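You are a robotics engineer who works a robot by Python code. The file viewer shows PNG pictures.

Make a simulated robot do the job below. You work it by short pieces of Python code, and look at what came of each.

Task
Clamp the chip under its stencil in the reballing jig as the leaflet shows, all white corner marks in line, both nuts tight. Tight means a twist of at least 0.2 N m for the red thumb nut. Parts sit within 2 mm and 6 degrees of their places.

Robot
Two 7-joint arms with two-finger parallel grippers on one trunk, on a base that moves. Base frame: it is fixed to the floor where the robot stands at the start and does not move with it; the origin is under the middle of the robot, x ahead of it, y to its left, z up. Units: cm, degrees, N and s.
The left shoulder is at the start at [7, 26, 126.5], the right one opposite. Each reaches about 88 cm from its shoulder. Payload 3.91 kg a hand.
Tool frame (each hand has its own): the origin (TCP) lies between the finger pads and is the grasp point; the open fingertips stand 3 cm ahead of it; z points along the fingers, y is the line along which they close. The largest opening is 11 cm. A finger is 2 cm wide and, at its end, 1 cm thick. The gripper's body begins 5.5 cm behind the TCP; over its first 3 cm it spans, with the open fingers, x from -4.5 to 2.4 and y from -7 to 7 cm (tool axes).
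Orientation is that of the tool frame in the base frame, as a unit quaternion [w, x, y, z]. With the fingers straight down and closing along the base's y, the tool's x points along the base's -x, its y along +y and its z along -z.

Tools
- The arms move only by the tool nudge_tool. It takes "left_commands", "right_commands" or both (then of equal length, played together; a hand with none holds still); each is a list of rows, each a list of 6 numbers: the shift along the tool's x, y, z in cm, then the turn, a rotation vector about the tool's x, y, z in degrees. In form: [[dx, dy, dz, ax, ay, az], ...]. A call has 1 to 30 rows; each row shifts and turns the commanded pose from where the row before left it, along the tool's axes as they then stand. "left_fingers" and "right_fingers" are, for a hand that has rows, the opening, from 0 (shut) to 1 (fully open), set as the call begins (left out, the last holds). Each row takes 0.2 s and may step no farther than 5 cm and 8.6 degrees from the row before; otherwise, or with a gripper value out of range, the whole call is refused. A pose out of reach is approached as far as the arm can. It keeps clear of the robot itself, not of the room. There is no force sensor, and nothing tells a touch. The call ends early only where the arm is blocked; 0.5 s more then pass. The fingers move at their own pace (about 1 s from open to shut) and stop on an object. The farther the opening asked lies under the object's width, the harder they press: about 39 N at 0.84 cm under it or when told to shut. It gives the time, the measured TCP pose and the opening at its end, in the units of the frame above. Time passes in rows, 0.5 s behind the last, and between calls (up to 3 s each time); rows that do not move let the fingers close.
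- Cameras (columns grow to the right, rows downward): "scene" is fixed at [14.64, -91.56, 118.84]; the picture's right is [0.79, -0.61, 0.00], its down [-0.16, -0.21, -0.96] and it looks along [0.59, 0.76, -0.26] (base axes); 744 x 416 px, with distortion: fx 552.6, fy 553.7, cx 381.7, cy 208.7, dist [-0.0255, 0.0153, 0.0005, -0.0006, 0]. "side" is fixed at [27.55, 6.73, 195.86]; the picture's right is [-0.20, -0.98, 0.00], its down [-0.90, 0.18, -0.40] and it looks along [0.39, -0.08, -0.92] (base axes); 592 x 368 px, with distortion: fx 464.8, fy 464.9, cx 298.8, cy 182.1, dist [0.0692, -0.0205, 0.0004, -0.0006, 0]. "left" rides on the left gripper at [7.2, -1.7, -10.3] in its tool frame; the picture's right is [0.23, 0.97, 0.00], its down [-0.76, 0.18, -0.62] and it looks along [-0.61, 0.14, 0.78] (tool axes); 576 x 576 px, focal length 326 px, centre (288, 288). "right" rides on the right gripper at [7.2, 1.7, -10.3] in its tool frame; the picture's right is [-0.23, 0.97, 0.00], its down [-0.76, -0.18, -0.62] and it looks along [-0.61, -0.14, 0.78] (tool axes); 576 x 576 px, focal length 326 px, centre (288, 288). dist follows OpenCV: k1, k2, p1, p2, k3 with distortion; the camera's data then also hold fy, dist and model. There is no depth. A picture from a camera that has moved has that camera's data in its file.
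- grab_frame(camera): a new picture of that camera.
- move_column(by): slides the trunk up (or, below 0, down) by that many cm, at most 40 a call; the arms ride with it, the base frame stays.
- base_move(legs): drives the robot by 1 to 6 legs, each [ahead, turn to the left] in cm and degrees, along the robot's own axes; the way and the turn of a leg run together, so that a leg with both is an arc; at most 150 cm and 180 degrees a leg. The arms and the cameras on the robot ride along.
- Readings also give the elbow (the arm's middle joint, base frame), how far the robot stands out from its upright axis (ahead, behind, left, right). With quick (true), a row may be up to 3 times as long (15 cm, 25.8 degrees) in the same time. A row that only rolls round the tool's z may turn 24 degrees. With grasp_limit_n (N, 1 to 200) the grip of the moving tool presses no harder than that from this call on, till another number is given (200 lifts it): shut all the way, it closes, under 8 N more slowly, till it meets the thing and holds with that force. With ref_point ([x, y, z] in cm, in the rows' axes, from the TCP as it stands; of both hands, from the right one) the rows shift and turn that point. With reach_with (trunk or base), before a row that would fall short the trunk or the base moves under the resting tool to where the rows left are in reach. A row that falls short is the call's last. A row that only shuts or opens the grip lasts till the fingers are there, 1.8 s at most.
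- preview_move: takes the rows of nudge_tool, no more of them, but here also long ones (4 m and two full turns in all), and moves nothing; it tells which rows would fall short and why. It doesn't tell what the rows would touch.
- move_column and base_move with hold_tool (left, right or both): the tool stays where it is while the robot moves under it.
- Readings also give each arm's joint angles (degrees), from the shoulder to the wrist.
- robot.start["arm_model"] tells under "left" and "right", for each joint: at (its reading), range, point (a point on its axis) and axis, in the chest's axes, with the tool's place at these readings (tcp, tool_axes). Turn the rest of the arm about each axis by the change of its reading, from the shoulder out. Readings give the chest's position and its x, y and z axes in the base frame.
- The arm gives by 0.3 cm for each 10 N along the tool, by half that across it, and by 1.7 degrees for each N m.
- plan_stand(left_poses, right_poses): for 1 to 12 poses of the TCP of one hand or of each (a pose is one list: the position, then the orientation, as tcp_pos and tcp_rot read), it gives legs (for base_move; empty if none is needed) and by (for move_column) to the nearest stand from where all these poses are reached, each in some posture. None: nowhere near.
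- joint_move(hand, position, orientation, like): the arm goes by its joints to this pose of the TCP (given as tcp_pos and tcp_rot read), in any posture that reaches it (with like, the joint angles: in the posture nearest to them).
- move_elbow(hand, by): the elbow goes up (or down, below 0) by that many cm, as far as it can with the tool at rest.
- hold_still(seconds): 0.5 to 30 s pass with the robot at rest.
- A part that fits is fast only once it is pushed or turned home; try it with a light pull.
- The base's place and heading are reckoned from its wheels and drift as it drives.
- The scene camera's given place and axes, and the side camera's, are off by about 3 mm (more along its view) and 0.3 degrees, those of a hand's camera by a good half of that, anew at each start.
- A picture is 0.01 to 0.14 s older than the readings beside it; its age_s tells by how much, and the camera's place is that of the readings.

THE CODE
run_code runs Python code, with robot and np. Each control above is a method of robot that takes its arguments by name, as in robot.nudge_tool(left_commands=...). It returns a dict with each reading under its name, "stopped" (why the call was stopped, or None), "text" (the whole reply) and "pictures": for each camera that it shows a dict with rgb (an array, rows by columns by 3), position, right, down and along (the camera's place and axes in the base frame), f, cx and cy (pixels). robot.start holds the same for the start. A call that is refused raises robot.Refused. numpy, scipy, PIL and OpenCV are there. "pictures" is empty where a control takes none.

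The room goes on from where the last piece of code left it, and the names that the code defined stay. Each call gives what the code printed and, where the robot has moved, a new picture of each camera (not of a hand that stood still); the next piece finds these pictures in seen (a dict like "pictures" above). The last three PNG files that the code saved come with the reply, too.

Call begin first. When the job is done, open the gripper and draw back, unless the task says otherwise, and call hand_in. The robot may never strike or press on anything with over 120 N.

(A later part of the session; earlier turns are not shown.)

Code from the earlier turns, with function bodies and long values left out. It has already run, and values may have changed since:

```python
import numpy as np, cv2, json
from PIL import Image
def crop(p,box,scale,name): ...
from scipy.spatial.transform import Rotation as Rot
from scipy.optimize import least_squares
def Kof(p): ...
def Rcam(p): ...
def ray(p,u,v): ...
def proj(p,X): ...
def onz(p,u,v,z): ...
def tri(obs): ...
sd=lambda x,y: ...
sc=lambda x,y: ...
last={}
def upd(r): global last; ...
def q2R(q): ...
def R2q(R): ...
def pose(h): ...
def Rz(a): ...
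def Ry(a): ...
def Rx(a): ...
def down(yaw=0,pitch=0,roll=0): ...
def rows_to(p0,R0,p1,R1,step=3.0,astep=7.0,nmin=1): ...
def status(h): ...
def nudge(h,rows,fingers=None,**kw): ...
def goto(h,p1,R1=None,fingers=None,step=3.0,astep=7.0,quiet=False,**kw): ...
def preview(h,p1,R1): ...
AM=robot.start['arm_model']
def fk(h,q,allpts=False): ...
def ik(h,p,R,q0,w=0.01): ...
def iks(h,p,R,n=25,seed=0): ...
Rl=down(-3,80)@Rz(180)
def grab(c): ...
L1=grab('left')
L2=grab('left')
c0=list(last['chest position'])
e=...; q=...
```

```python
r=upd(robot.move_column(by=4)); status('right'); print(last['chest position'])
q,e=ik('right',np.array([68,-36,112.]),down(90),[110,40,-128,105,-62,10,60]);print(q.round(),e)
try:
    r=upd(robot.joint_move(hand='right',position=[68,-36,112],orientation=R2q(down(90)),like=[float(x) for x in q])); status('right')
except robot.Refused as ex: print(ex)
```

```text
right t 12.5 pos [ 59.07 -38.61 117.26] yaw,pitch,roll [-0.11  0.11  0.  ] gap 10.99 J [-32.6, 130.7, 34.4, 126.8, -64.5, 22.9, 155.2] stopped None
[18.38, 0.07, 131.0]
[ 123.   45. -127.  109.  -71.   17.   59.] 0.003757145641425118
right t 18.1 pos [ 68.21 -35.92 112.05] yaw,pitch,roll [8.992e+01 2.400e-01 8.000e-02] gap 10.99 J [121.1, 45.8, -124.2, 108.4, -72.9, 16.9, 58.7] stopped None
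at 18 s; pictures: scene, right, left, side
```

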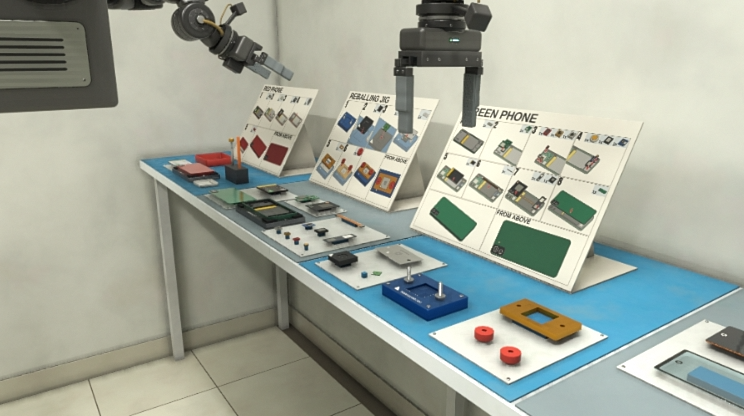

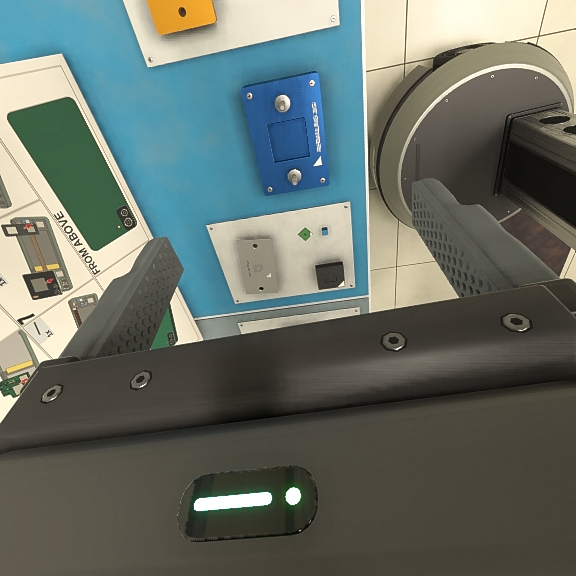

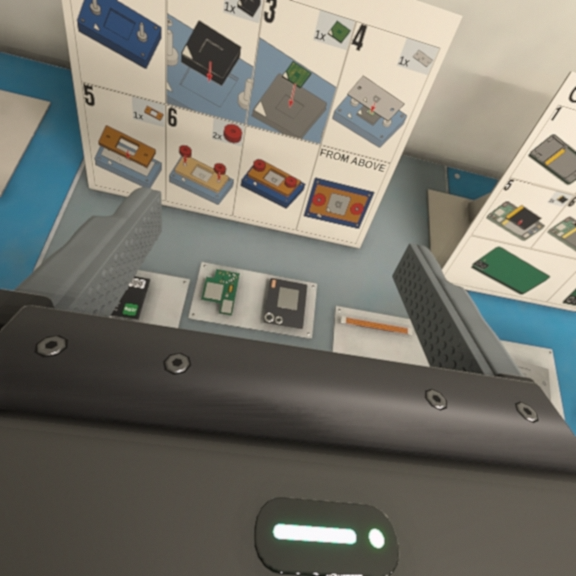

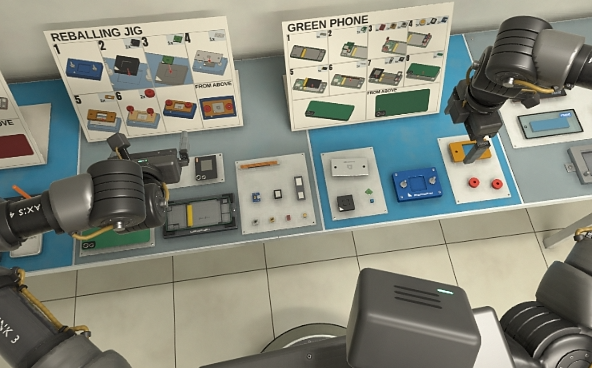

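```python
V={}
def snap(name,c='right'):
    p=dict(grab(c)); 
    if c in('left','right'):
        p['tcp'],p['Rt']=pose(c); p['J']=list(last[c+'_joint angles']); p['gap']=last[c+'_finger_gap']
    V[name]=p; return p
r=goto('right',[68.5,-32,94],down(90)); snap('j90')
crop(V['j90'],(100,0,480,330),3,'a.png')
print(V['j90'].keys(), V['j90']['position'], V['j90']['tcp'])
```

```text
right t 20.1 pos [ 68.33 -32.09  93.9 ] yaw,pitch,roll [ 8.984e+01 -2.400e-01 -8.000e-02] gap 10.99 J [95.5, 39.7, -123.2, 101.6, -60.2, -1.7, 60.2] stopped None
dict_keys(['position', 'right', 'down', 'along', 'f', 'cx', 'cy', 'age_s', 'rgb', 'tcp', 'Rt', 'J', 'gap']) [ 66.67 -39.3  104.37] [ 68.33 -32.09  93.9 ]
at 20 s; pictures: scene, right, side, a.png
```

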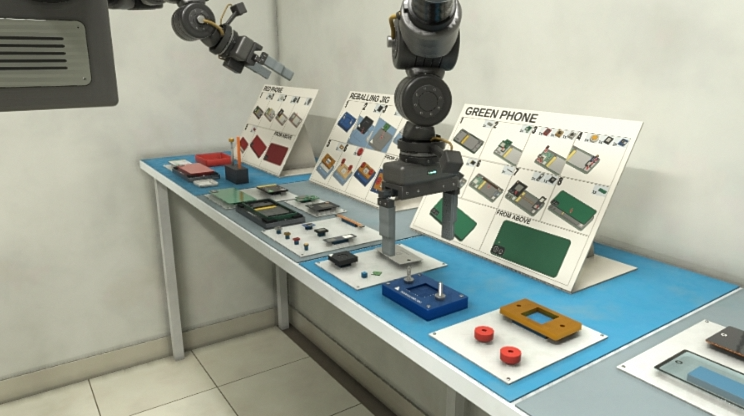

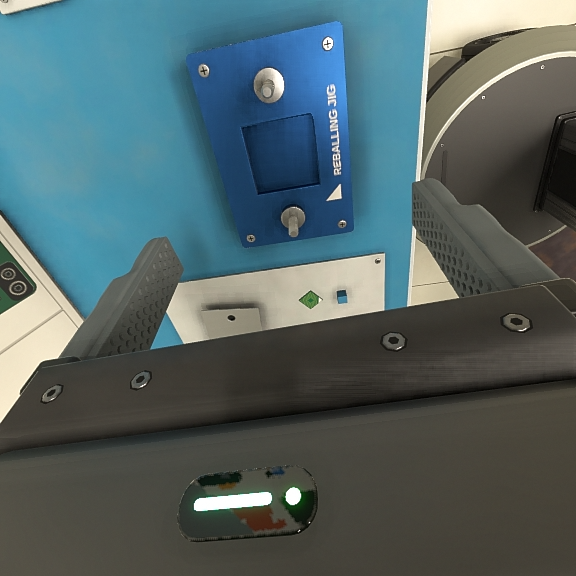

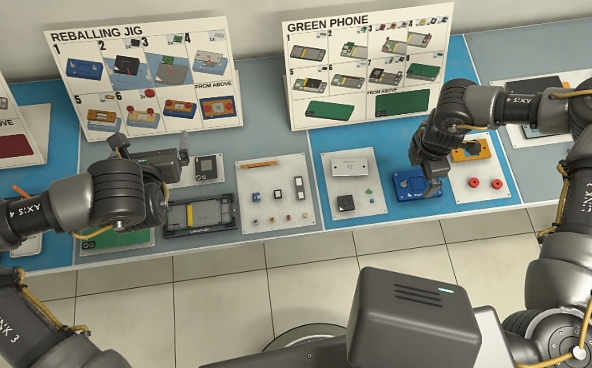

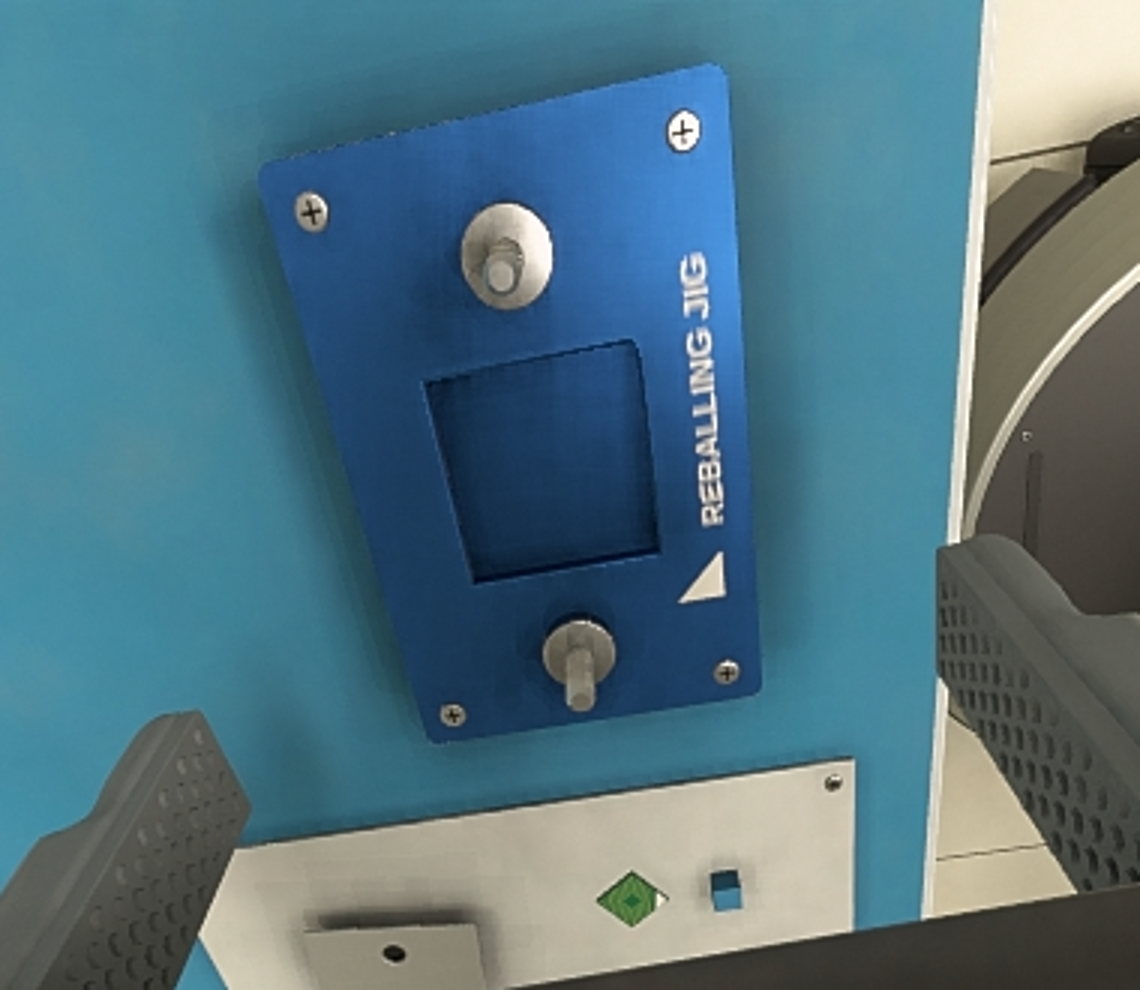

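```python
def rolls(h,ang,fingers=None,**kw):
    n=int(np.ceil(abs(ang)/20)); return nudge(h,[[0,0,0,0,0,-ang/n]]*n,fingers,**kw)   # ang: yaw about base z (hand down)
goto('right',[69.5,-33,94],down(0)); snap('j0')
goto('right',[69.5,-32,93],down(45)); snap('j45')
goto('right',[67.5,-31,94],down(135)); snap('j135')
goto('right',[67,-32,93],down(180)); snap('j180')
goto('right',[69,-34,94],down(270)); snap('j270')
def sheet(names,fn,box=(0,0,576,340),sc=1,cols=2):
    ims=[np.asarray(Image.fromarray(V[n]['rgb']).crop(box).resize((int((box[2]-box[0])*sc),int((box[3]-box[1])*sc)),Image.BICUBIC)) for n in names]
    while len(ims)%cols: ims.append(np.zeros_like(ims[0]))
    Image.fromarray(np.vstack([np.hstack(ims[i:i+cols]) for i in range(0,len(ims),cols)])).save(fn)
sheet(['j0','j45','j90','j135','j180','j270'],'a.png')
```

```text
right t 23.1 pos [ 69.54 -33.01  94.11] yaw,pitch,roll [-0.   -0.23 -0.11] gap 10.99 J [91.7, 42.0, -113.9, 98.2, -67.4, -1.8, 145.5] stopped None
right t 24.9 pos [ 69.46 -31.98  92.9 ] yaw,pitch,roll [45.28  0.32 -0.13] gap 10.99 J [93.4, 39.9, -119.0, 98.9, -62.9, -1.6, 102.6] stopped None
right t 28.1 pos [ 67.35 -31.07  94.06] yaw,pitch,roll [ 1.3497e+02  3.0000e-01 -1.2000e-01] gap 10.99 J [97.7, 39.5, -124.0, 105.1, -60.2, -1.4, 18.5] stopped None
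right t 30.1 pos [ 66.98 -31.92  92.9 ] yaw,pitch,roll [-1.8e+02 -1.1e-01  2.3e-01] gap 10.99 J [94.9, 40.7, -122.5, 104.2, -60.8, -3.4, -28.7] stopped None
right t 33.2 pos [ 69.13 -34.06  93.94] yaw,pitch,roll [-9.e+01 -8.e-02 -8.e-02] gap 10.99 J [97.6, 41.2, -124.8, 99.5, -59.8, 1.2, -123.4] stopped None
at 33 s; pictures: scene, right, side, a.png
```

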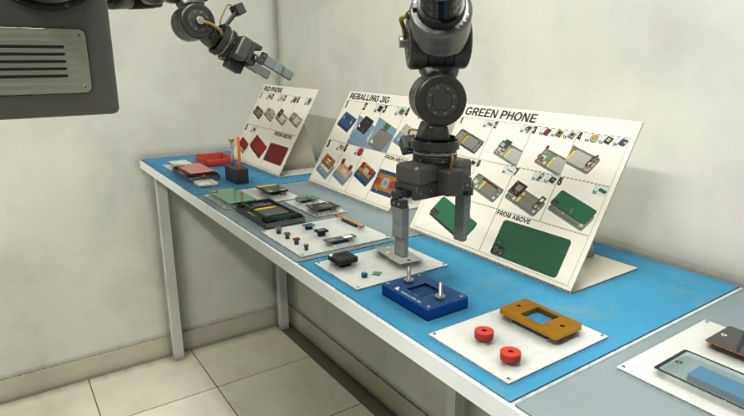

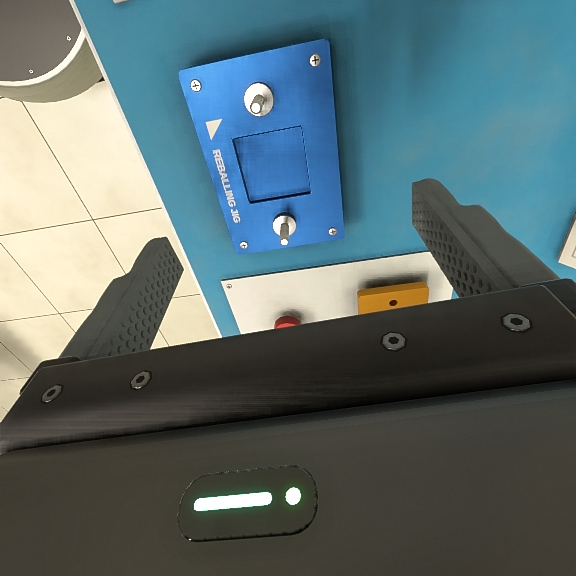

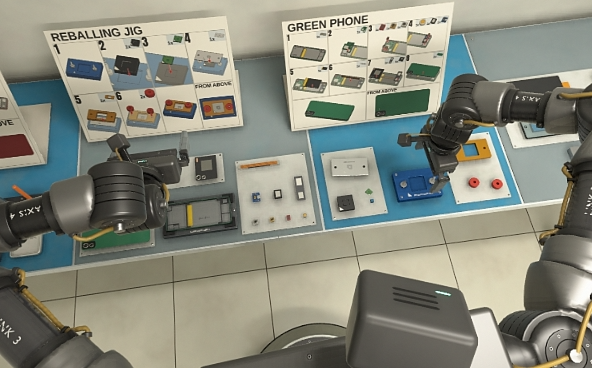

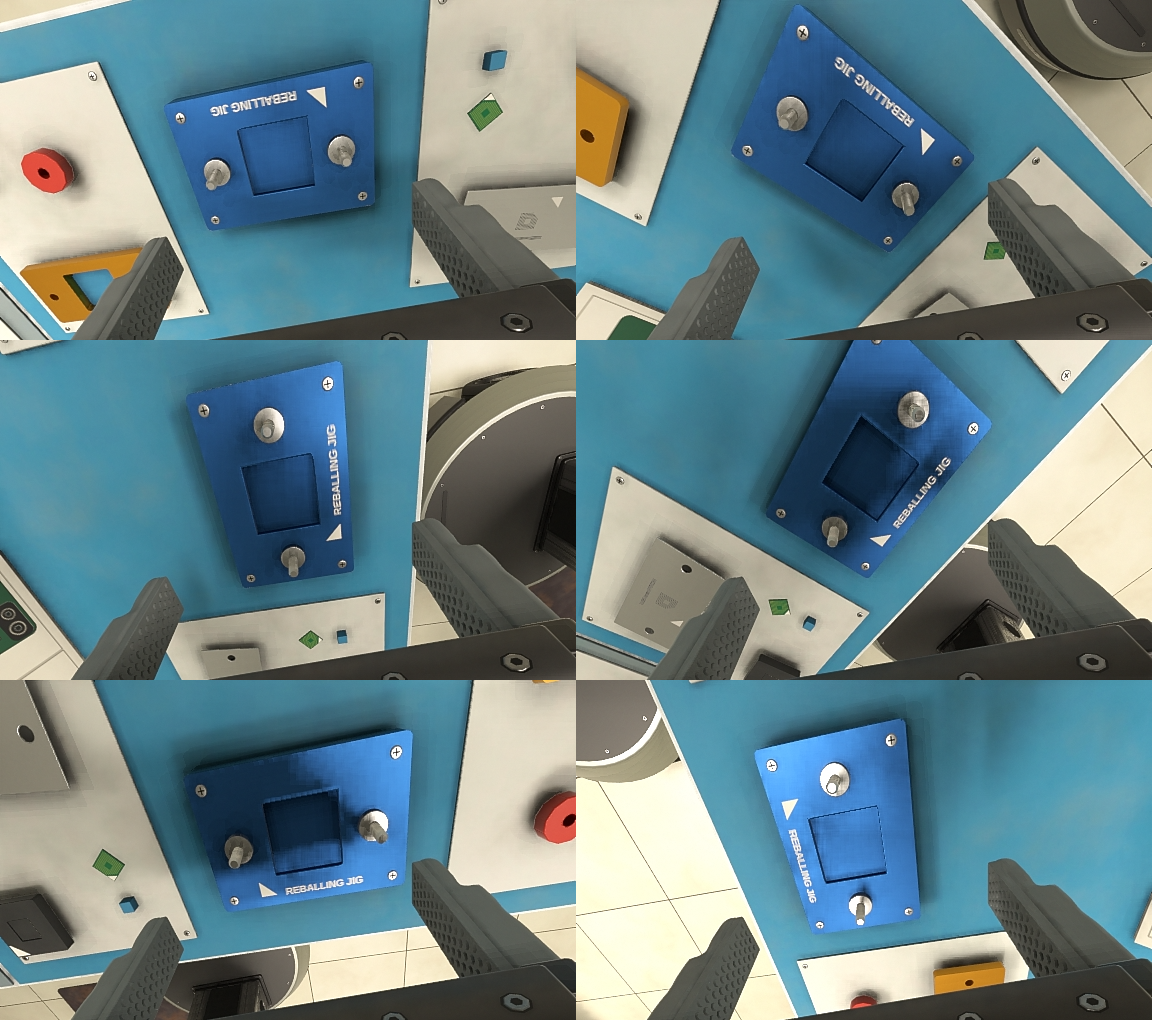

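```python
goto('right',[69,-49,94],down(270)); snap('r270')
goto('right',[68,-50,93],down(180)); snap('r180')
goto('right',[70,-49,93],down(90)); snap('r90')
goto('right',[72,-49,93],down(0)); snap('r0')
goto('right',[72,-17,93],down(0)); snap('l0')
goto('right',[71,-15,92],down(90)); snap('l90')
goto('right',[68,-17,92],down(180)); snap('l180')
goto('right',[71,-19,92],down(270)); snap('l270')
sheet(['r0','r90','r180','r270'],'a.png',sc=1.2)
sheet(['l0','l90','l180','l270'],'b.png',sc=1.2)
```

```text
right t 34.6 pos [ 68.9  -49.11  93.97] yaw,pitch,roll [-8.984e+01 -8.000e-02  8.000e-02] gap 10.99 J [99.0, 54.7, -127.5, 87.5, -60.0, 6.5, -147.5] stopped None
right t 37.6 pos [ 68.05 -49.95  93.11] yaw,pitch,roll [1.7966e+02 2.3000e-01 1.2000e-01] gap 10.99 J [88.1, 58.0, -111.8, 84.8, -66.9, 1.1, -62.5] stopped None
right t 40.7 pos [ 69.96 -49.    93.11] yaw,pitch,roll [ 9.0e+01 -4.1e-01 -8.0e-02] gap 10.99 J [81.2, 55.9, -99.1, 80.2, -73.1, -2.4, 24.5] stopped None
right t 43.8 pos [ 72.22 -48.9   93.02] yaw,pitch,roll [-0.11  0.11  0.34] gap 10.99 J [79.8, 52.8, -96.2, 73.1, -74.4, -1.5, 110.4] stopped None
right t 46.5 pos [ 71.55 -17.12  92.87] yaw,pitch,roll [-0.    0.11  0.23] gap 10.99 J [82.7, 21.6, -101.7, 88.0, -75.2, -6.2, 156.2] stopped None
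right t 49.4 pos [ 71.33 -14.9   92.05] yaw,pitch,roll [90.49 -0.16  0.  ] gap 10.99 J [88.5, 16.5, -114.7, 89.2, -65.0, -1.2, 72.3] stopped None
right t 52.5 pos [ 67.82 -17.08  91.85] yaw,pitch,roll [179.77  -0.     0.  ] gap 10.99 J [91.7, 18.2, -125.0, 98.3, -55.7, -3.1, -11.2] stopped None
right t 55.6 pos [ 71.17 -18.9   92.31] yaw,pitch,roll [-8.992e+01  8.000e-02 -8.000e-02] gap 10.99 J [95.8, 19.0, -126.9, 94.2, -54.9, 3.0, -105.7] stopped None
at 56 s; pictures: scene, right, side, a.png, b.png
```

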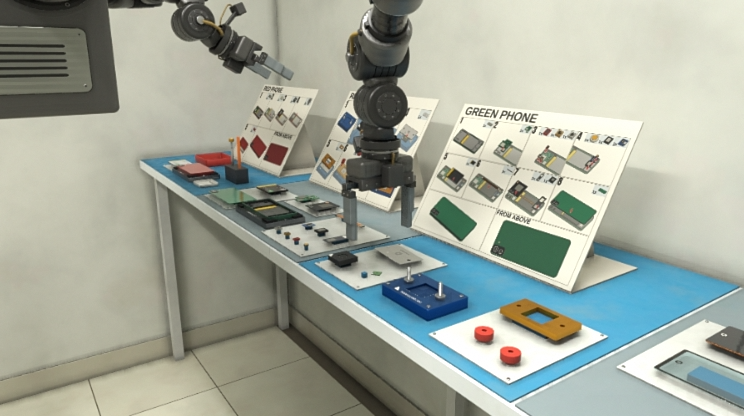

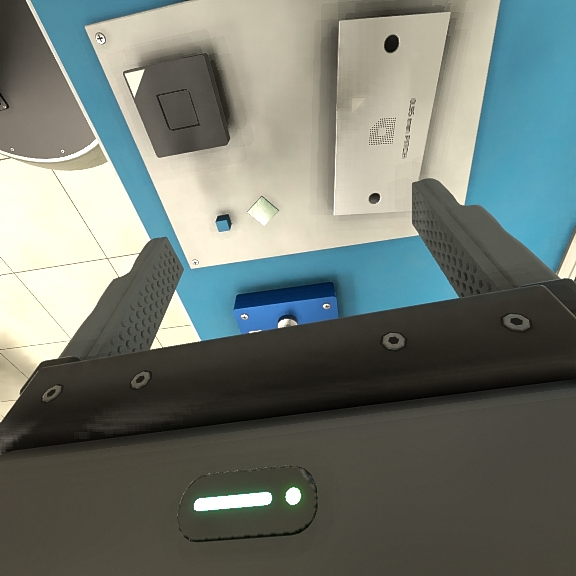

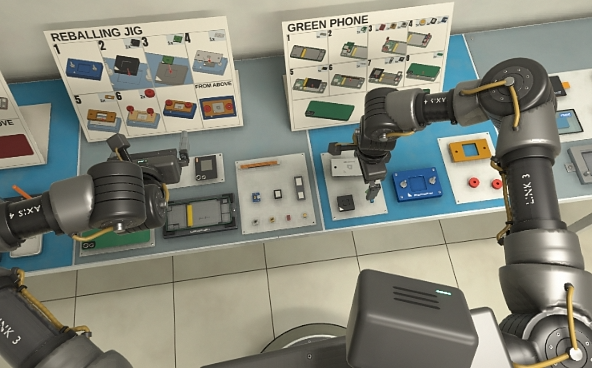

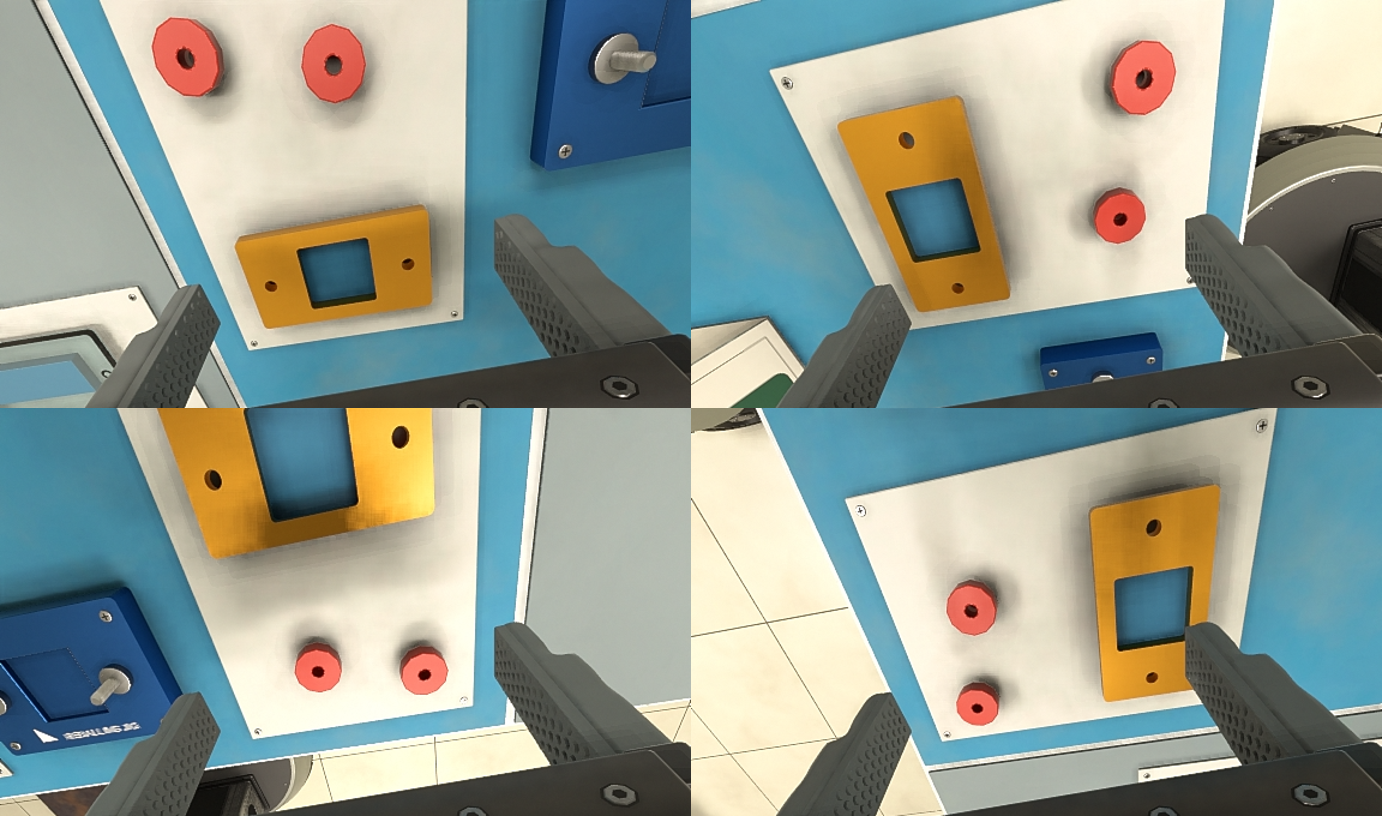

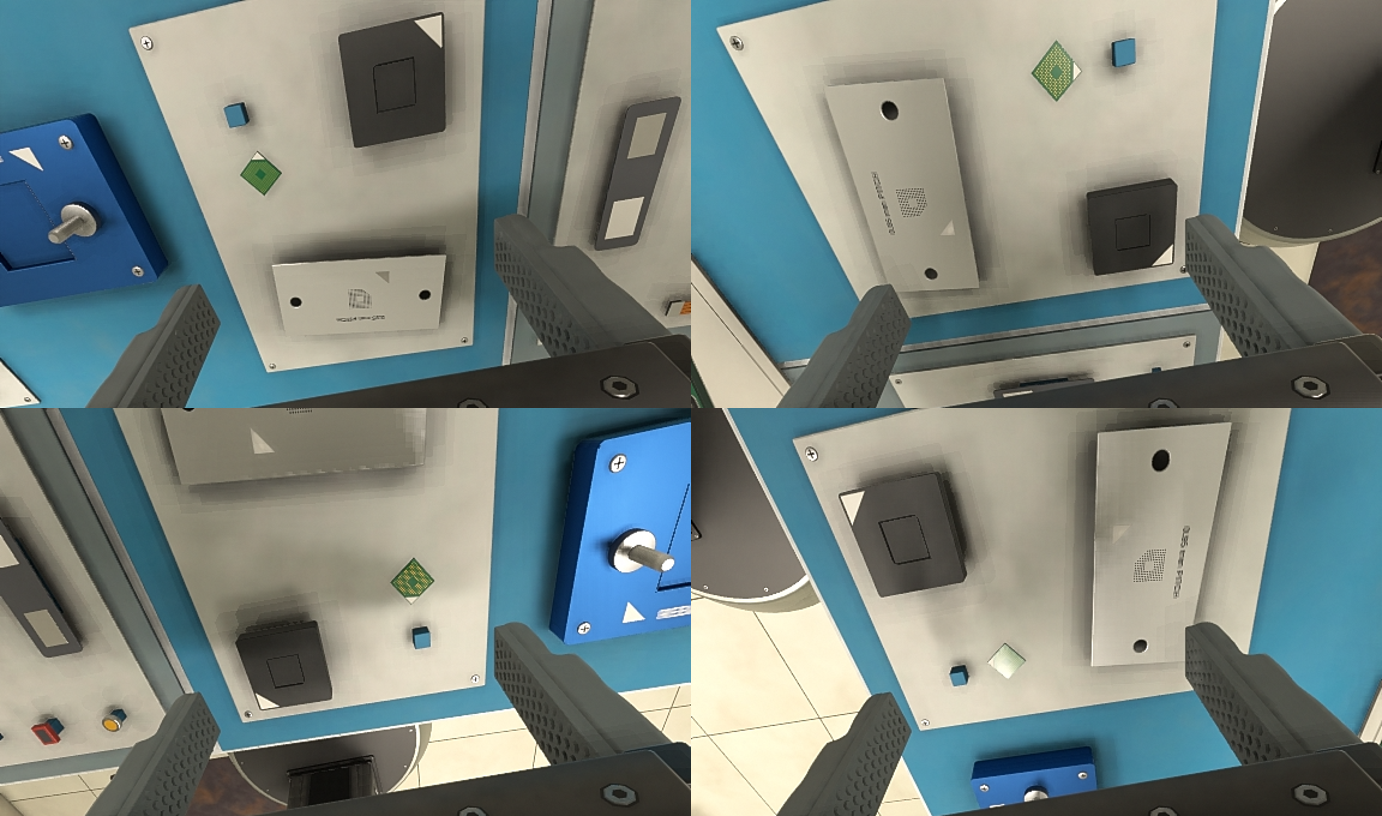

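```python
def ortho(p,c,half,res,yaw=0,interp=cv2.INTER_CUBIC):
    # top view about c (x,y,z): picture up = base +x (turned by yaw), picture left = base +y
    hx,hy=(half,half) if np.isscalar(half) else half
    a=np.arange(-round(hx/res),round(hx/res)+1)*res; b=np.arange(-round(hy/res),round(hy/res)+1)*res
    B,A=np.meshgrid(-b,-a)
    X=np.stack([A.ravel(),B.ravel(),0*A.ravel()],1)@Rz(yaw).T+np.array(c)
    if p.get('dist') is None:
        Y=(X-p['position'])@Rcam(p).T; uv=Y[:,:2]/Y[:,2:]*p['f']+[p['cx'],p['cy']]
    else: uv=proj(p,X)
    return cv2.remap(np.asarray(p['rgb']),uv[:,0].reshape(A.shape).astype(np.float32),uv[:,1].reshape(A.shape).astype(np.float32),interp)
def ringfind(p,c,r,search=0.5,res=0.01):
    im=ortho(p,c,r+search+0.1,res).astype(np.float32)
    g=np.sqrt(sum(cv2.Sobel(cv2.GaussianBlur(im[...,k],(0,0),1.5),cv2.CV_32F,a,b)**2 for k in range(3) for a,b in((1,0),(0,1))))
    g=np.sqrt(g)
    n=int((r+0.08)/res); yy,xx=np.mgrid[-n:n+1,-n:n+1]; T=np.exp(-((np.hypot(xx,yy)*res-r)/0.025)**2).astype(np.float32)
    m=cv2.matchTemplate(g,T,cv2.TM_CCORR)/T.sum(); _,mx,_,l=cv2.minMaxLoc(m)
    o=(m.shape[0]-1)/2
    return np.array(c)+[-(l[1]-o)*res,-(l[0]-o)*res,0],mx
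obs0={'FL':{'j0':(358,82),'j45':(381,161),'j90':(342,224),'j135':(290,227),'j180':(234,221),'j270':(195,85),'l0':(55,119),'l180':(487,184),'r180':(12,282),'r90':(383,300),'l270':(244,317)},
'FR':{'j0':(180,118),'j45':(226,33),'j90':(328,43),'j135':(397,88),'j180':(393,195),'j270':(244,245)},
'BL':{'j0':(362,196),'j45':(312,240),'j90':(251,238),'j135':(205,173),'j180':(201,111),'j270':(315,60),'l0':(115,226),'l180':(515,46),'l270':(327,306)},
'BR':{'j0':(215,220),'j45':(171,151),'j90':(204,71),'j180':(396,71),'j270':(333,232),'r0':(471,126),'r180':(87,173)}}
del obs0['FL']['r90']; del obs0['FL']['r180']
obs0['FR']['r90']=(383,300); obs0['BR']['r90']=(302,311)
obs0['TL1']={'j0':(442,1),'j45':(460,160),'j90':(377,261),'j135':(284,273),'j180':(187,253),'l0':(122,36),'l180':(396,226),'l270':(195,262)}; del obs0['TL1']['j0']
obs0['TL2']={'j0':(417,282),'j135':(44,140),'l0':(226,306),'l90':(38,36)}
obs0['TL3']={'l180':(207,255),'l270':(100,38),'l90':(410,224)}
obs0['TR1']={'j0':(92,76),'j135':(490,36),'j270':(229,286),'r180':(215,269),'r270':(141,86)}
obs0['TR2']={'j0':(205,310),'j45':(62,217),'r0':(379,262),'r270':(475,15)}
obs0['TR3']={'r0':(212,286),'r90':(79,69)}
obs0['TR4']={'r180':(386,243),'r270':(213,272)}
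PT={}
for k,o in obs0.items():
    X,e=tri([(V[n],*uv) for n,uv in o.items()]); PT[k]=X; print(k,X.round(2),dict(zip(o,[tuple(x) for x in np.round(e).astype(int).tolist()])))
tiles=[]
for k,o in obs0.items():
    row=[ortho(V[n],onz(V[n],*uv,PT[k][2]),0.6,0.01) for n,uv in o.items()]
    while len(row)<10: row.append(np.zeros_like(row[0]))
    tiles.append(np.hstack(row))
Image.fromarray(np.vstack(tiles)).save('a.png')
```

```text
FL [ 65.52 -28.16  83.9 ] {'j0': (1, 3), 'j45': (-1, 1), 'j90': (0, 0), 'j135': (0, 2), 'j180': (2, 2), 'j270': (2, 4), 'l0': (4, 0), 'l180': (-2, 2), 'l270': (0, 0)}
FR [ 64.95 -38.26  83.73] {'j0': (2, 2), 'j45': (0, 0), 'j90': (-1, 2), 'j135': (0, 3), 'j180': (0, 1), 'j270': (0, 2), 'r90': (0, -2)}
BL [ 72.   -28.53  83.86] {'j0': (1, 2), 'j45': (-1, 1), 'j90': (-1, 0), 'j135': (1, 2), 'j180': (3, 2), 'j270': (1, 5), 'l0': (3, 0), 'l180': (-2, 2), 'l270': (-1, 0)}
BR [ 71.44 -38.54  83.83] {'j0': (2, 1), 'j45': (1, 1), 'j90': (0, 2), 'j180': (0, 4), 'j270': (0, 1), 'r0': (-3, 4), 'r180': (3, 2), 'r90': (0, -1)}
TL1 [ 63.1  -23.43  82.3 ] {'j45': (-2, 2), 'j90': (-1, -1), 'j135': (1, 3), 'j180': (3, 1), 'l0': (4, 2), 'l180': (0, 0), 'l270': (0, 0)}
TL2 [ 81.51 -24.57  82.38] {'j0': (-1, 2), 'j135': (2, 1), 'l0': (1, 0), 'l90': (0, -1)}
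TL3 [63.73 -9.94 81.96] {'l180': (0, 0), 'l270': (1, 0), 'l90': (1, 1)}
TR1 [ 62.01 -42.62  82.27] {'j0': (5, 2), 'j135': (-2, 5), 'j270': (0, 1), 'r180': (1, 2), 'r270': (4, 5)}
TR2 [ 80.36 -43.51  82.3 ] {'j0': (-1, 1), 'j45': (4, 1), 'r0': (0, 0), 'r270': (-1, 4)}
TR3 [ 79.92 -57.13  81.91] {'r0': (1, 1), 'r90': (1, -1)}
TR4 [ 61.02 -56.06  81.76] {'r180': (0, 1), 'r270': (0, 0)}
at 56 s; pictures: a.png
```

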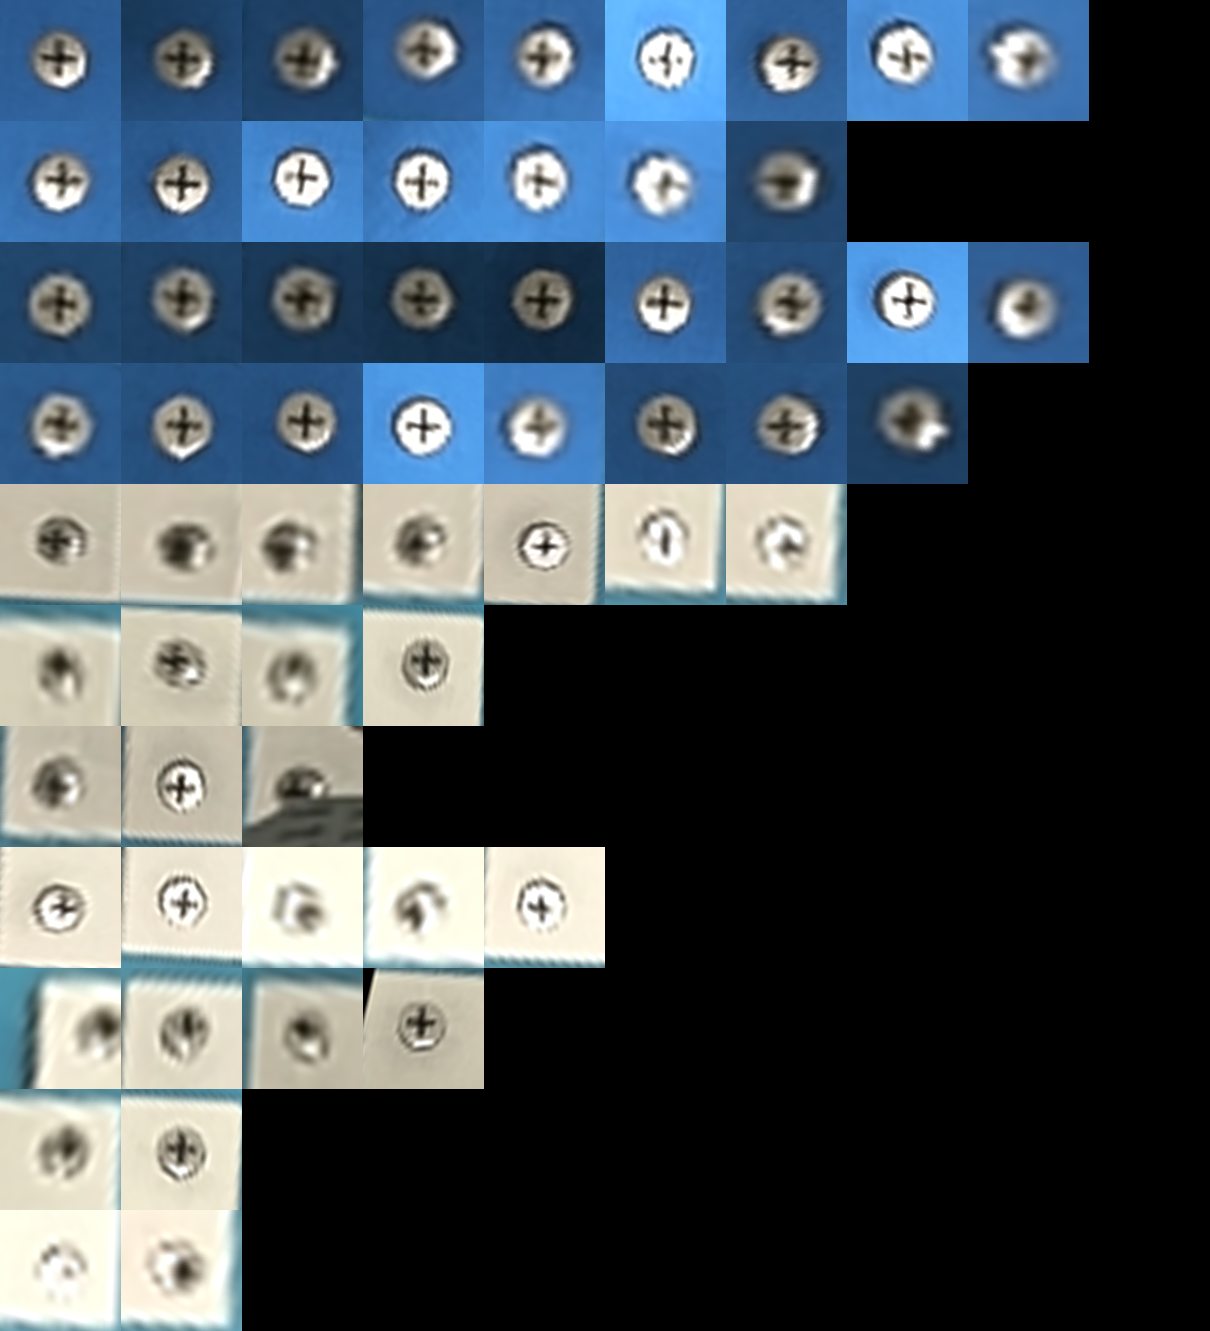

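```python
for n,p in V.items():
    t=p['Rt'].T@(p['position']-p['tcp']); Rc=p['Rt'].T@Rcam(p).T
    pf,Rf=fk('right',p['J'])
    print(n,t.round(2),Rot.from_matrix(Rc).as_euler('xyz',degrees=True).round(2))
OBS=[]
for k,o in obs0.items():
    for n,uv in o.items():
        if (k,n) in (('TL3','l90'),('TR2','j0')): continue
        c=onz(V[n],*uv,PT[k][2]); c2,mx=ringfind(V[n],c,0.29 if k[0]!='T' else 0.23,0.13)
        OBS.append((k,n,proj(V[n],c2)[0]))
def orth(R):
    u,_,vt=np.linalg.svd(R); return u@vt
tc0=np.mean([p['Rt'].T@(p['position']-p['tcp']) for p in V.values()],0)
Rc0=orth(np.mean([p['Rt'].T@Rcam(p).T for p in V.values()],0))
def rv(x): return Rot.from_rotvec(x,degrees=True).as_matrix()
def BA(OBS,PT,verbose=True):
    names=sorted({o[1] for o in OBS}); keys=sorted({o[0] for o in OBS})
    def unpack(x):
        he=x[:6]; vp=x[6:6+6*len(names)].reshape(-1,6); pts=x[6+6*len(names):].reshape(-1,3); return he,vp,pts
    def cams(he,vp):
        out={}
        for i,n in enumerate(names):
            p=V[n]; Rt=rv(vp[i,3:])@p['Rt']; t=p['tcp']+vp[i,:3]
            out[n]=(t+Rt@(tc0+he[:3]),Rt@Rc0@rv(he[3:]),t,Rt)
        return out
    def f(x):
        he,vp,pts=unpack(x); C=cams(he,vp); r=[]
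        for k,n,uv in OBS:
            Y=C[n][1].T@(pts[keys.index(k)]-C[n][0]); r+=list((Y[:2]/Y[2]*326.2+287.5-uv)/(0.35 if k[0]!='T' else 0.6))
        r+=list(he[:3]/0.2)+list(he[3:]/0.2)+list((vp[:,:3]/0.08).ravel())+list((vp[:,3:]/0.15).ravel())
        jz=[pts[keys.index(k)][2] for k in('FL','FR','BL','BR')]; r+=list((jz-np.mean(jz))/0.02)
        tz=[pts[i][2] for i,k in enumerate(keys) if k[0]=='T']; r+=list((tz-np.mean(tz))/0.03)
        return np.array(r)
    x0=np.r_[np.zeros(6+6*len(names)),np.concatenate([PT[k] for k in keys])]
    r=least_squares(f,x0,loss='soft_l1',f_scale=2); he,vp,pts=unpack(r.x)
    cov=np.linalg.inv(r.jac.T@r.jac)
    if verbose:
        print('he',he.round(3),'sd',np.sqrt(np.diag(cov))[:6].round(3),'rms',np.sqrt(np.mean(r.fun[:2*len(OBS)]**2)))
        for n,v in zip(names,vp): print(n,v.round(2))
        for i,(k,p) in enumerate(zip(keys,pts)): print(k,p.round(3),np.sqrt(np.diag(cov))[6+6*len(names)+3*i:][:3].round(2))
    return he,cams(he,vp),dict(zip(keys,pts))
he,CAM,PT2=BA(OBS,PT)
```

```text
j90 [  7.26   1.62 -10.44] [-3.8660e+01 -2.0000e-02  1.0298e+02]
j0 [  7.21   1.66 -10.38] [-3.8610e+01  6.0000e-02  1.0316e+02]
j45 [  7.18   1.7  -10.29] [-3.8440e+01 -2.0000e-02  1.0306e+02]
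j135 [  7.39   1.59 -10.31] [-3.8430e+01  3.0000e-02  1.0322e+02]
j180 [  7.49   1.75 -10.35] [-38.69  -0.   103.08]
j270 [  7.26   1.86 -10.42] [-38.52  -0.17 103.01]
r270 [  7.37   1.9  -10.4 ] [-3.8510e+01  5.0000e-02  1.0309e+02]
r180 [  7.38   1.75 -10.3 ] [-38.58  -0.   103.25]
r90 [  7.13   1.59 -10.28] [-3.8670e+01 -5.0000e-02  1.0331e+02]
r0 [  7.3    1.68 -10.23] [-3.8520e+01 -8.0000e-02  1.0307e+02]
l0 [  6.93   1.74 -10.42] [-3.8420e+01  3.0000e-02  1.0312e+02]
l90 [  7.21   1.75 -10.27] [-3.8570e+01 -6.0000e-02  1.0317e+02]
l180 [  7.27   1.59 -10.46] [-3.8570e+01  8.0000e-02  1.0312e+02]
l270 [  7.25   1.73 -10.21] [-38.59   0.18 103.2 ]
he [-0.125 -0.037  0.002 -0.062  0.021  0.117] sd [0.048 0.047 0.2   0.112 0.111 0.105] rms 0.4130494128292002
j0 [-0.01 -0.01  0.03  0.11 -0.13  0.03]
j135 [ 0.05  0.02 -0.05 -0.06 -0.01 -0.04]
j180 [ 0.04 -0.1  -0.02 -0.   -0.06  0.09]
j270 [-0.   -0.04  0.08 -0.02  0.04  0.01]
j45 [-0.05 -0.04 -0.   -0.03  0.02  0.02]
j90 [ 0.04  0.03 -0.01 -0.02 -0.03  0.03]
l0 [ 0.16  0.08 -0.01  0.04 -0.04  0.08]
l180 [-0.04  0.04  0.14  0.02 -0.02 -0.11]
l270 [-0.04  0.01 -0.08  0.03  0.03 -0.02]
l90 [-0.12 -0.04 -0.05  0.01  0.09 -0.08]
r0 [-0.13 -0.07 -0.05 -0.11  0.03  0.13]
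r180 [-0.01  0.04  0.06  0.04  0.02 -0.01]
r270 [ 0.05  0.   -0.01  0.01 -0.05 -0.02]
r90 [ 0.05  0.07  0.01  0.08  0.   -0.14]
BL [ 71.881 -28.535  84.102] [0.03 0.03 0.21]
BR [ 71.307 -38.532  84.105] [0.03 0.03 0.21]
FL [ 65.487 -28.169  84.116] [0.03 0.03 0.21]
FR [ 64.916 -38.166  84.112] [0.03 0.03 0.21]
TL1 [ 63.076 -23.409  82.526] [0.04 0.04 0.21]
TL2 [ 81.341 -24.453  82.527] [0.06 0.05 0.21]
TL3 [ 63.798 -10.081  82.523] [0.07 0.06 0.21]
TR1 [ 61.974 -42.591  82.525] [0.04 0.04 0.21]
TR2 [ 80.205 -43.65   82.53 ] [0.06 0.05 0.21]
TR3 [ 79.56  -56.976  82.526] [0.08 0.07 0.21]
TR4 [ 61.22  -55.875  82.526] [0.08 0.07 0.21]
at 56 s; pictures: none, as the robot has not moved
```

```python
Z=[0,0,0,0,0,0]
def grip(f,h='right',**kw):
    r=nudge(h,[Z],f,**kw); return last[h+'_finger_gap']
snap('g11')
for f,n in((0.5,'g5'),(0.2,'g2'),(0,'g0')):
    print(grip(f)); snap(n)
sheet(['g11','g5','g2','g0'],'a.png',box=(120,150,460,330),sc=2.2)
sheet(['g2','g0'],'b.png',box=(240,170,380,300),sc=5)
```

```text
5.49
2.21
0.01
at 58 s; pictures: scene, right, side, a.png, b.png
```

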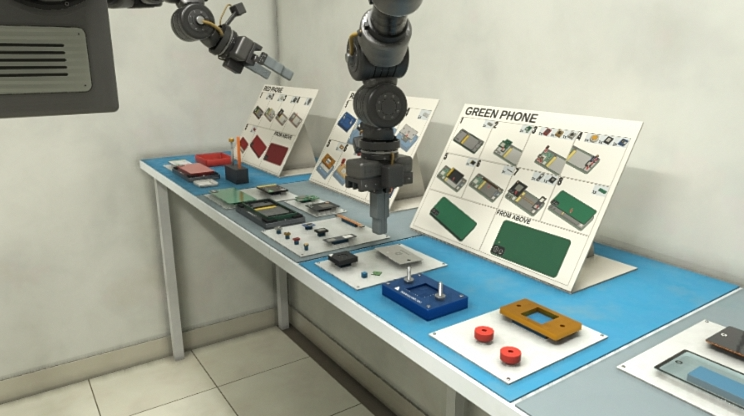

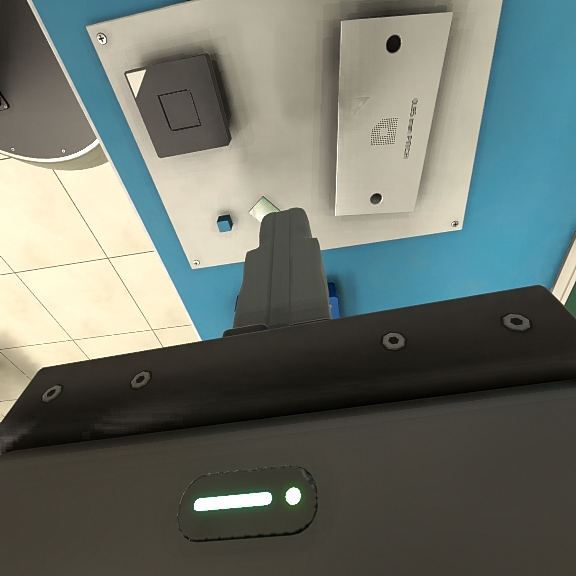

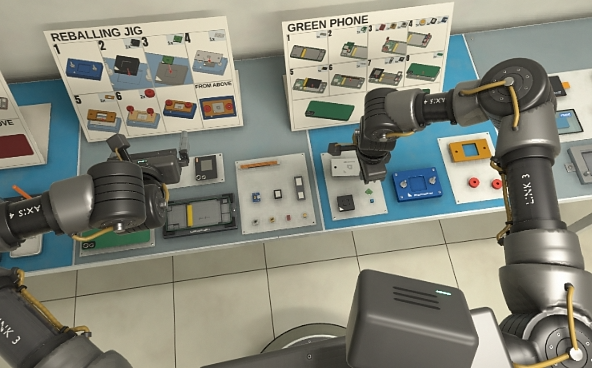

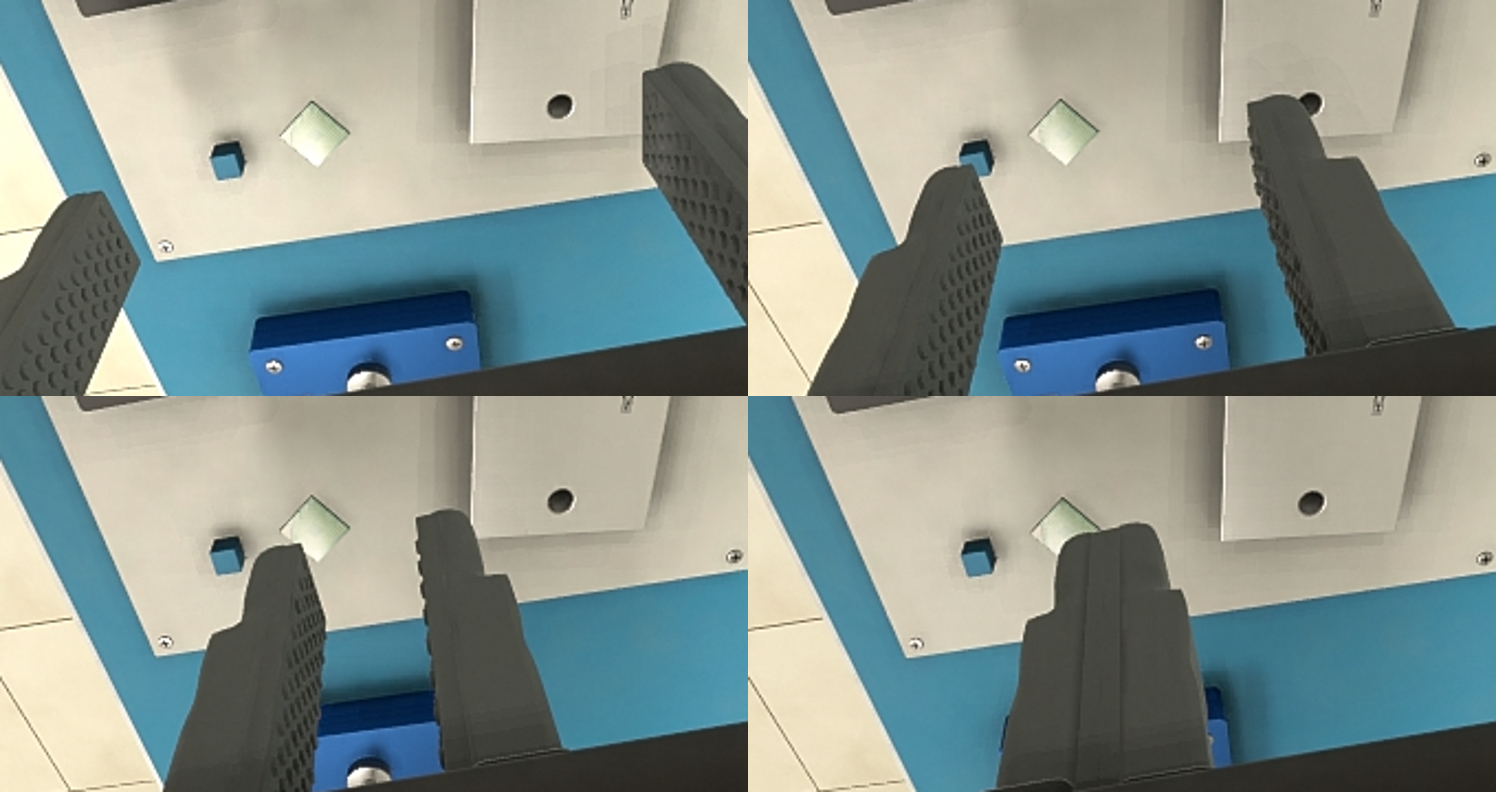

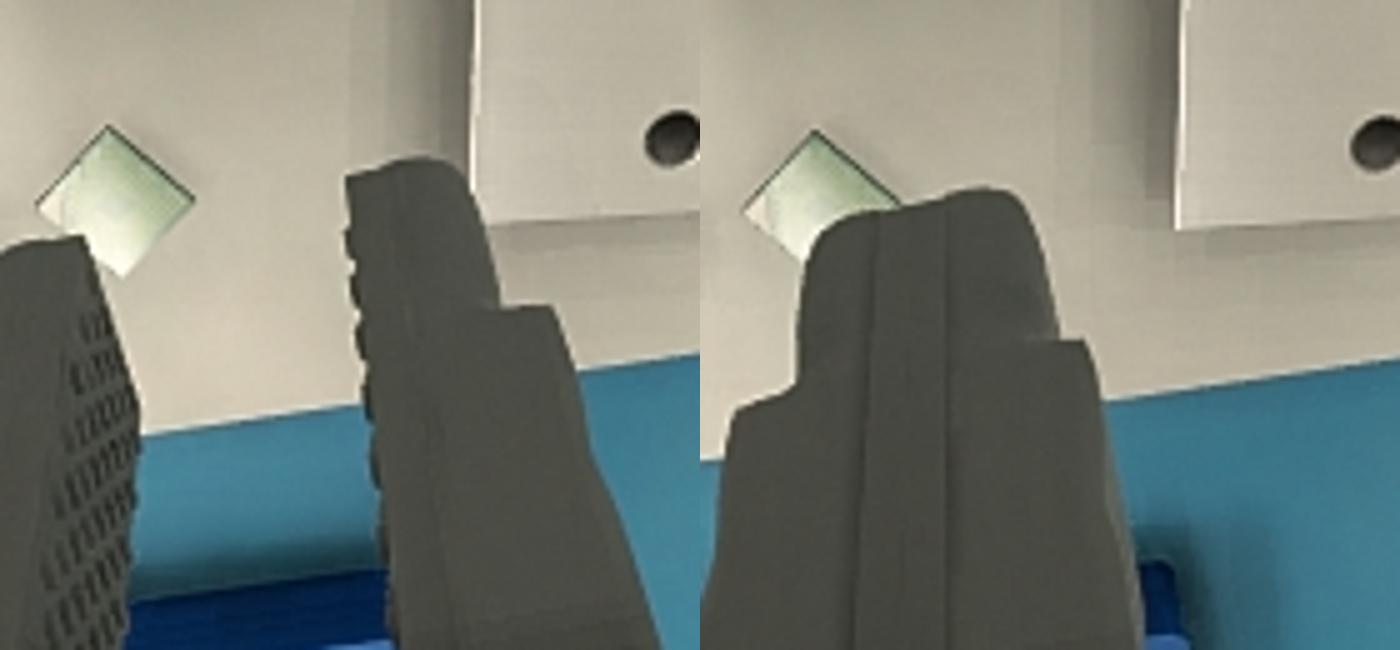

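```python
tc=tc0+he[:3]; Rc=Rc0@rv(he[3:]); print(tc)
def toolray(u,v):
    r=Rc@np.array([(u-287.5)/326.2,(v-287.5)/326.2,1]); return tc,r/np.linalg.norm(r)
def tool_on(u,v,ax,val):
    o,r=toolray(u,v); return o+r*(val-o[ax])/r[ax]
def toolproj(X):
    Y=(np.atleast_2d(X)-tc)@Rc; return Y[:,:2]/Y[:,2:]*326.2+287.5
def fitpair(obs):
    def f(x): return np.concatenate([toolproj([x[0],x[1]+sg*(g/2+x[3]),x[2]])[0]-uv for sg,g,uv in obs]+[[x[3]*1.]])
    r=least_squares(f,[1,0,3,0]); print(r.x.round(3),r.fun.round(1))
fitpair([(-1,10.99,(166.8,236.3)),(1,10.99,(411.8,181.8)),(-1,5.49,(221.3,224.5)),(1,5.49,(346.3,196.3)),(-1,2.21,(256.3,216.7)),(1,2.21,(308.6,204.7))])
fitpair([(-1,10.99,(183.1,269.0)),(1,10.99,(411.8,223.1)),(-1,5.49,(235,258.6))])
def setcam(p,pos,R):
    p['position']=np.array(pos);p['right'],p['down'],p['along']=R.T; p['cx']=p['cy']=287.5
C={}
for n,(pos,R,t,Rt) in CAM.items():
    C[n]=dict(V[n]); setcam(C[n],pos,R)
def tile(ims,fn,cols=None):
    cols=cols or len(ims); ims=list(ims)
    while len(ims)%cols: ims.append(np.zeros_like(ims[0]))
    Image.fromarray(np.vstack([np.hstack(ims[i:i+cols]) for i in range(0,len(ims),cols)])).save(fn)
JC=np.mean([PT2[k] for k in('FL','FR','BL','BR')],0); d=PT2['BL']-PT2['FL']+PT2['BR']-PT2['FR']; d2=PT2['FL']-PT2['FR']+PT2['BL']-PT2['BR']
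print(JC,np.degrees(np.arctan2(d[1],d[0])),np.degrees(np.arctan2(-d2[0],d2[1])),np.linalg.norm(d)/2,np.linalg.norm(d2)/2)
JY=-3.28
def grid(im,res,step=1.0,col=(255,0,0)):
    im=im.copy();h,w=im.shape[:2];cy,cx=(h-1)/2,(w-1)/2
    for i in range(-20,21):
        for j in range(-20,21):
            x,y=int(round(cx+j*step/res)),int(round(cy+i*step/res))
            if 0<=x<w and 0<=y<h: cv2.drawMarker(im,(x,y),col,cv2.MARKER_CROSS,9 if (i,j)==(0,0) else 4,1)
    return im
tile([grid(ortho(C[n],[JC[0],JC[1],84.08],(4.3,6.2),0.02,JY),0.02) for n in('j0','j90','j180','j270')],'a.png',2)
```

```text
[  7.13551851   1.66958664 -10.33842799]
[0.975 0.007 3.114 0.101] [-0.6 -0.2 -0.1  0.5  0.4 -0.6 -0.   0.3 -0.1 -0.3  0.4  0.1  0.1]
[-9.480e-01 -1.000e-03  3.087e+00  1.110e-01] [ 0.   0.1 -0.  -0.2  0.   0.   0.1]
[ 68.39782003 -33.35048126  84.10863308] -3.2792328490683524 -3.27594066129425 6.4028809550755525 10.013344514507121
at 58 s; pictures: a.png
```

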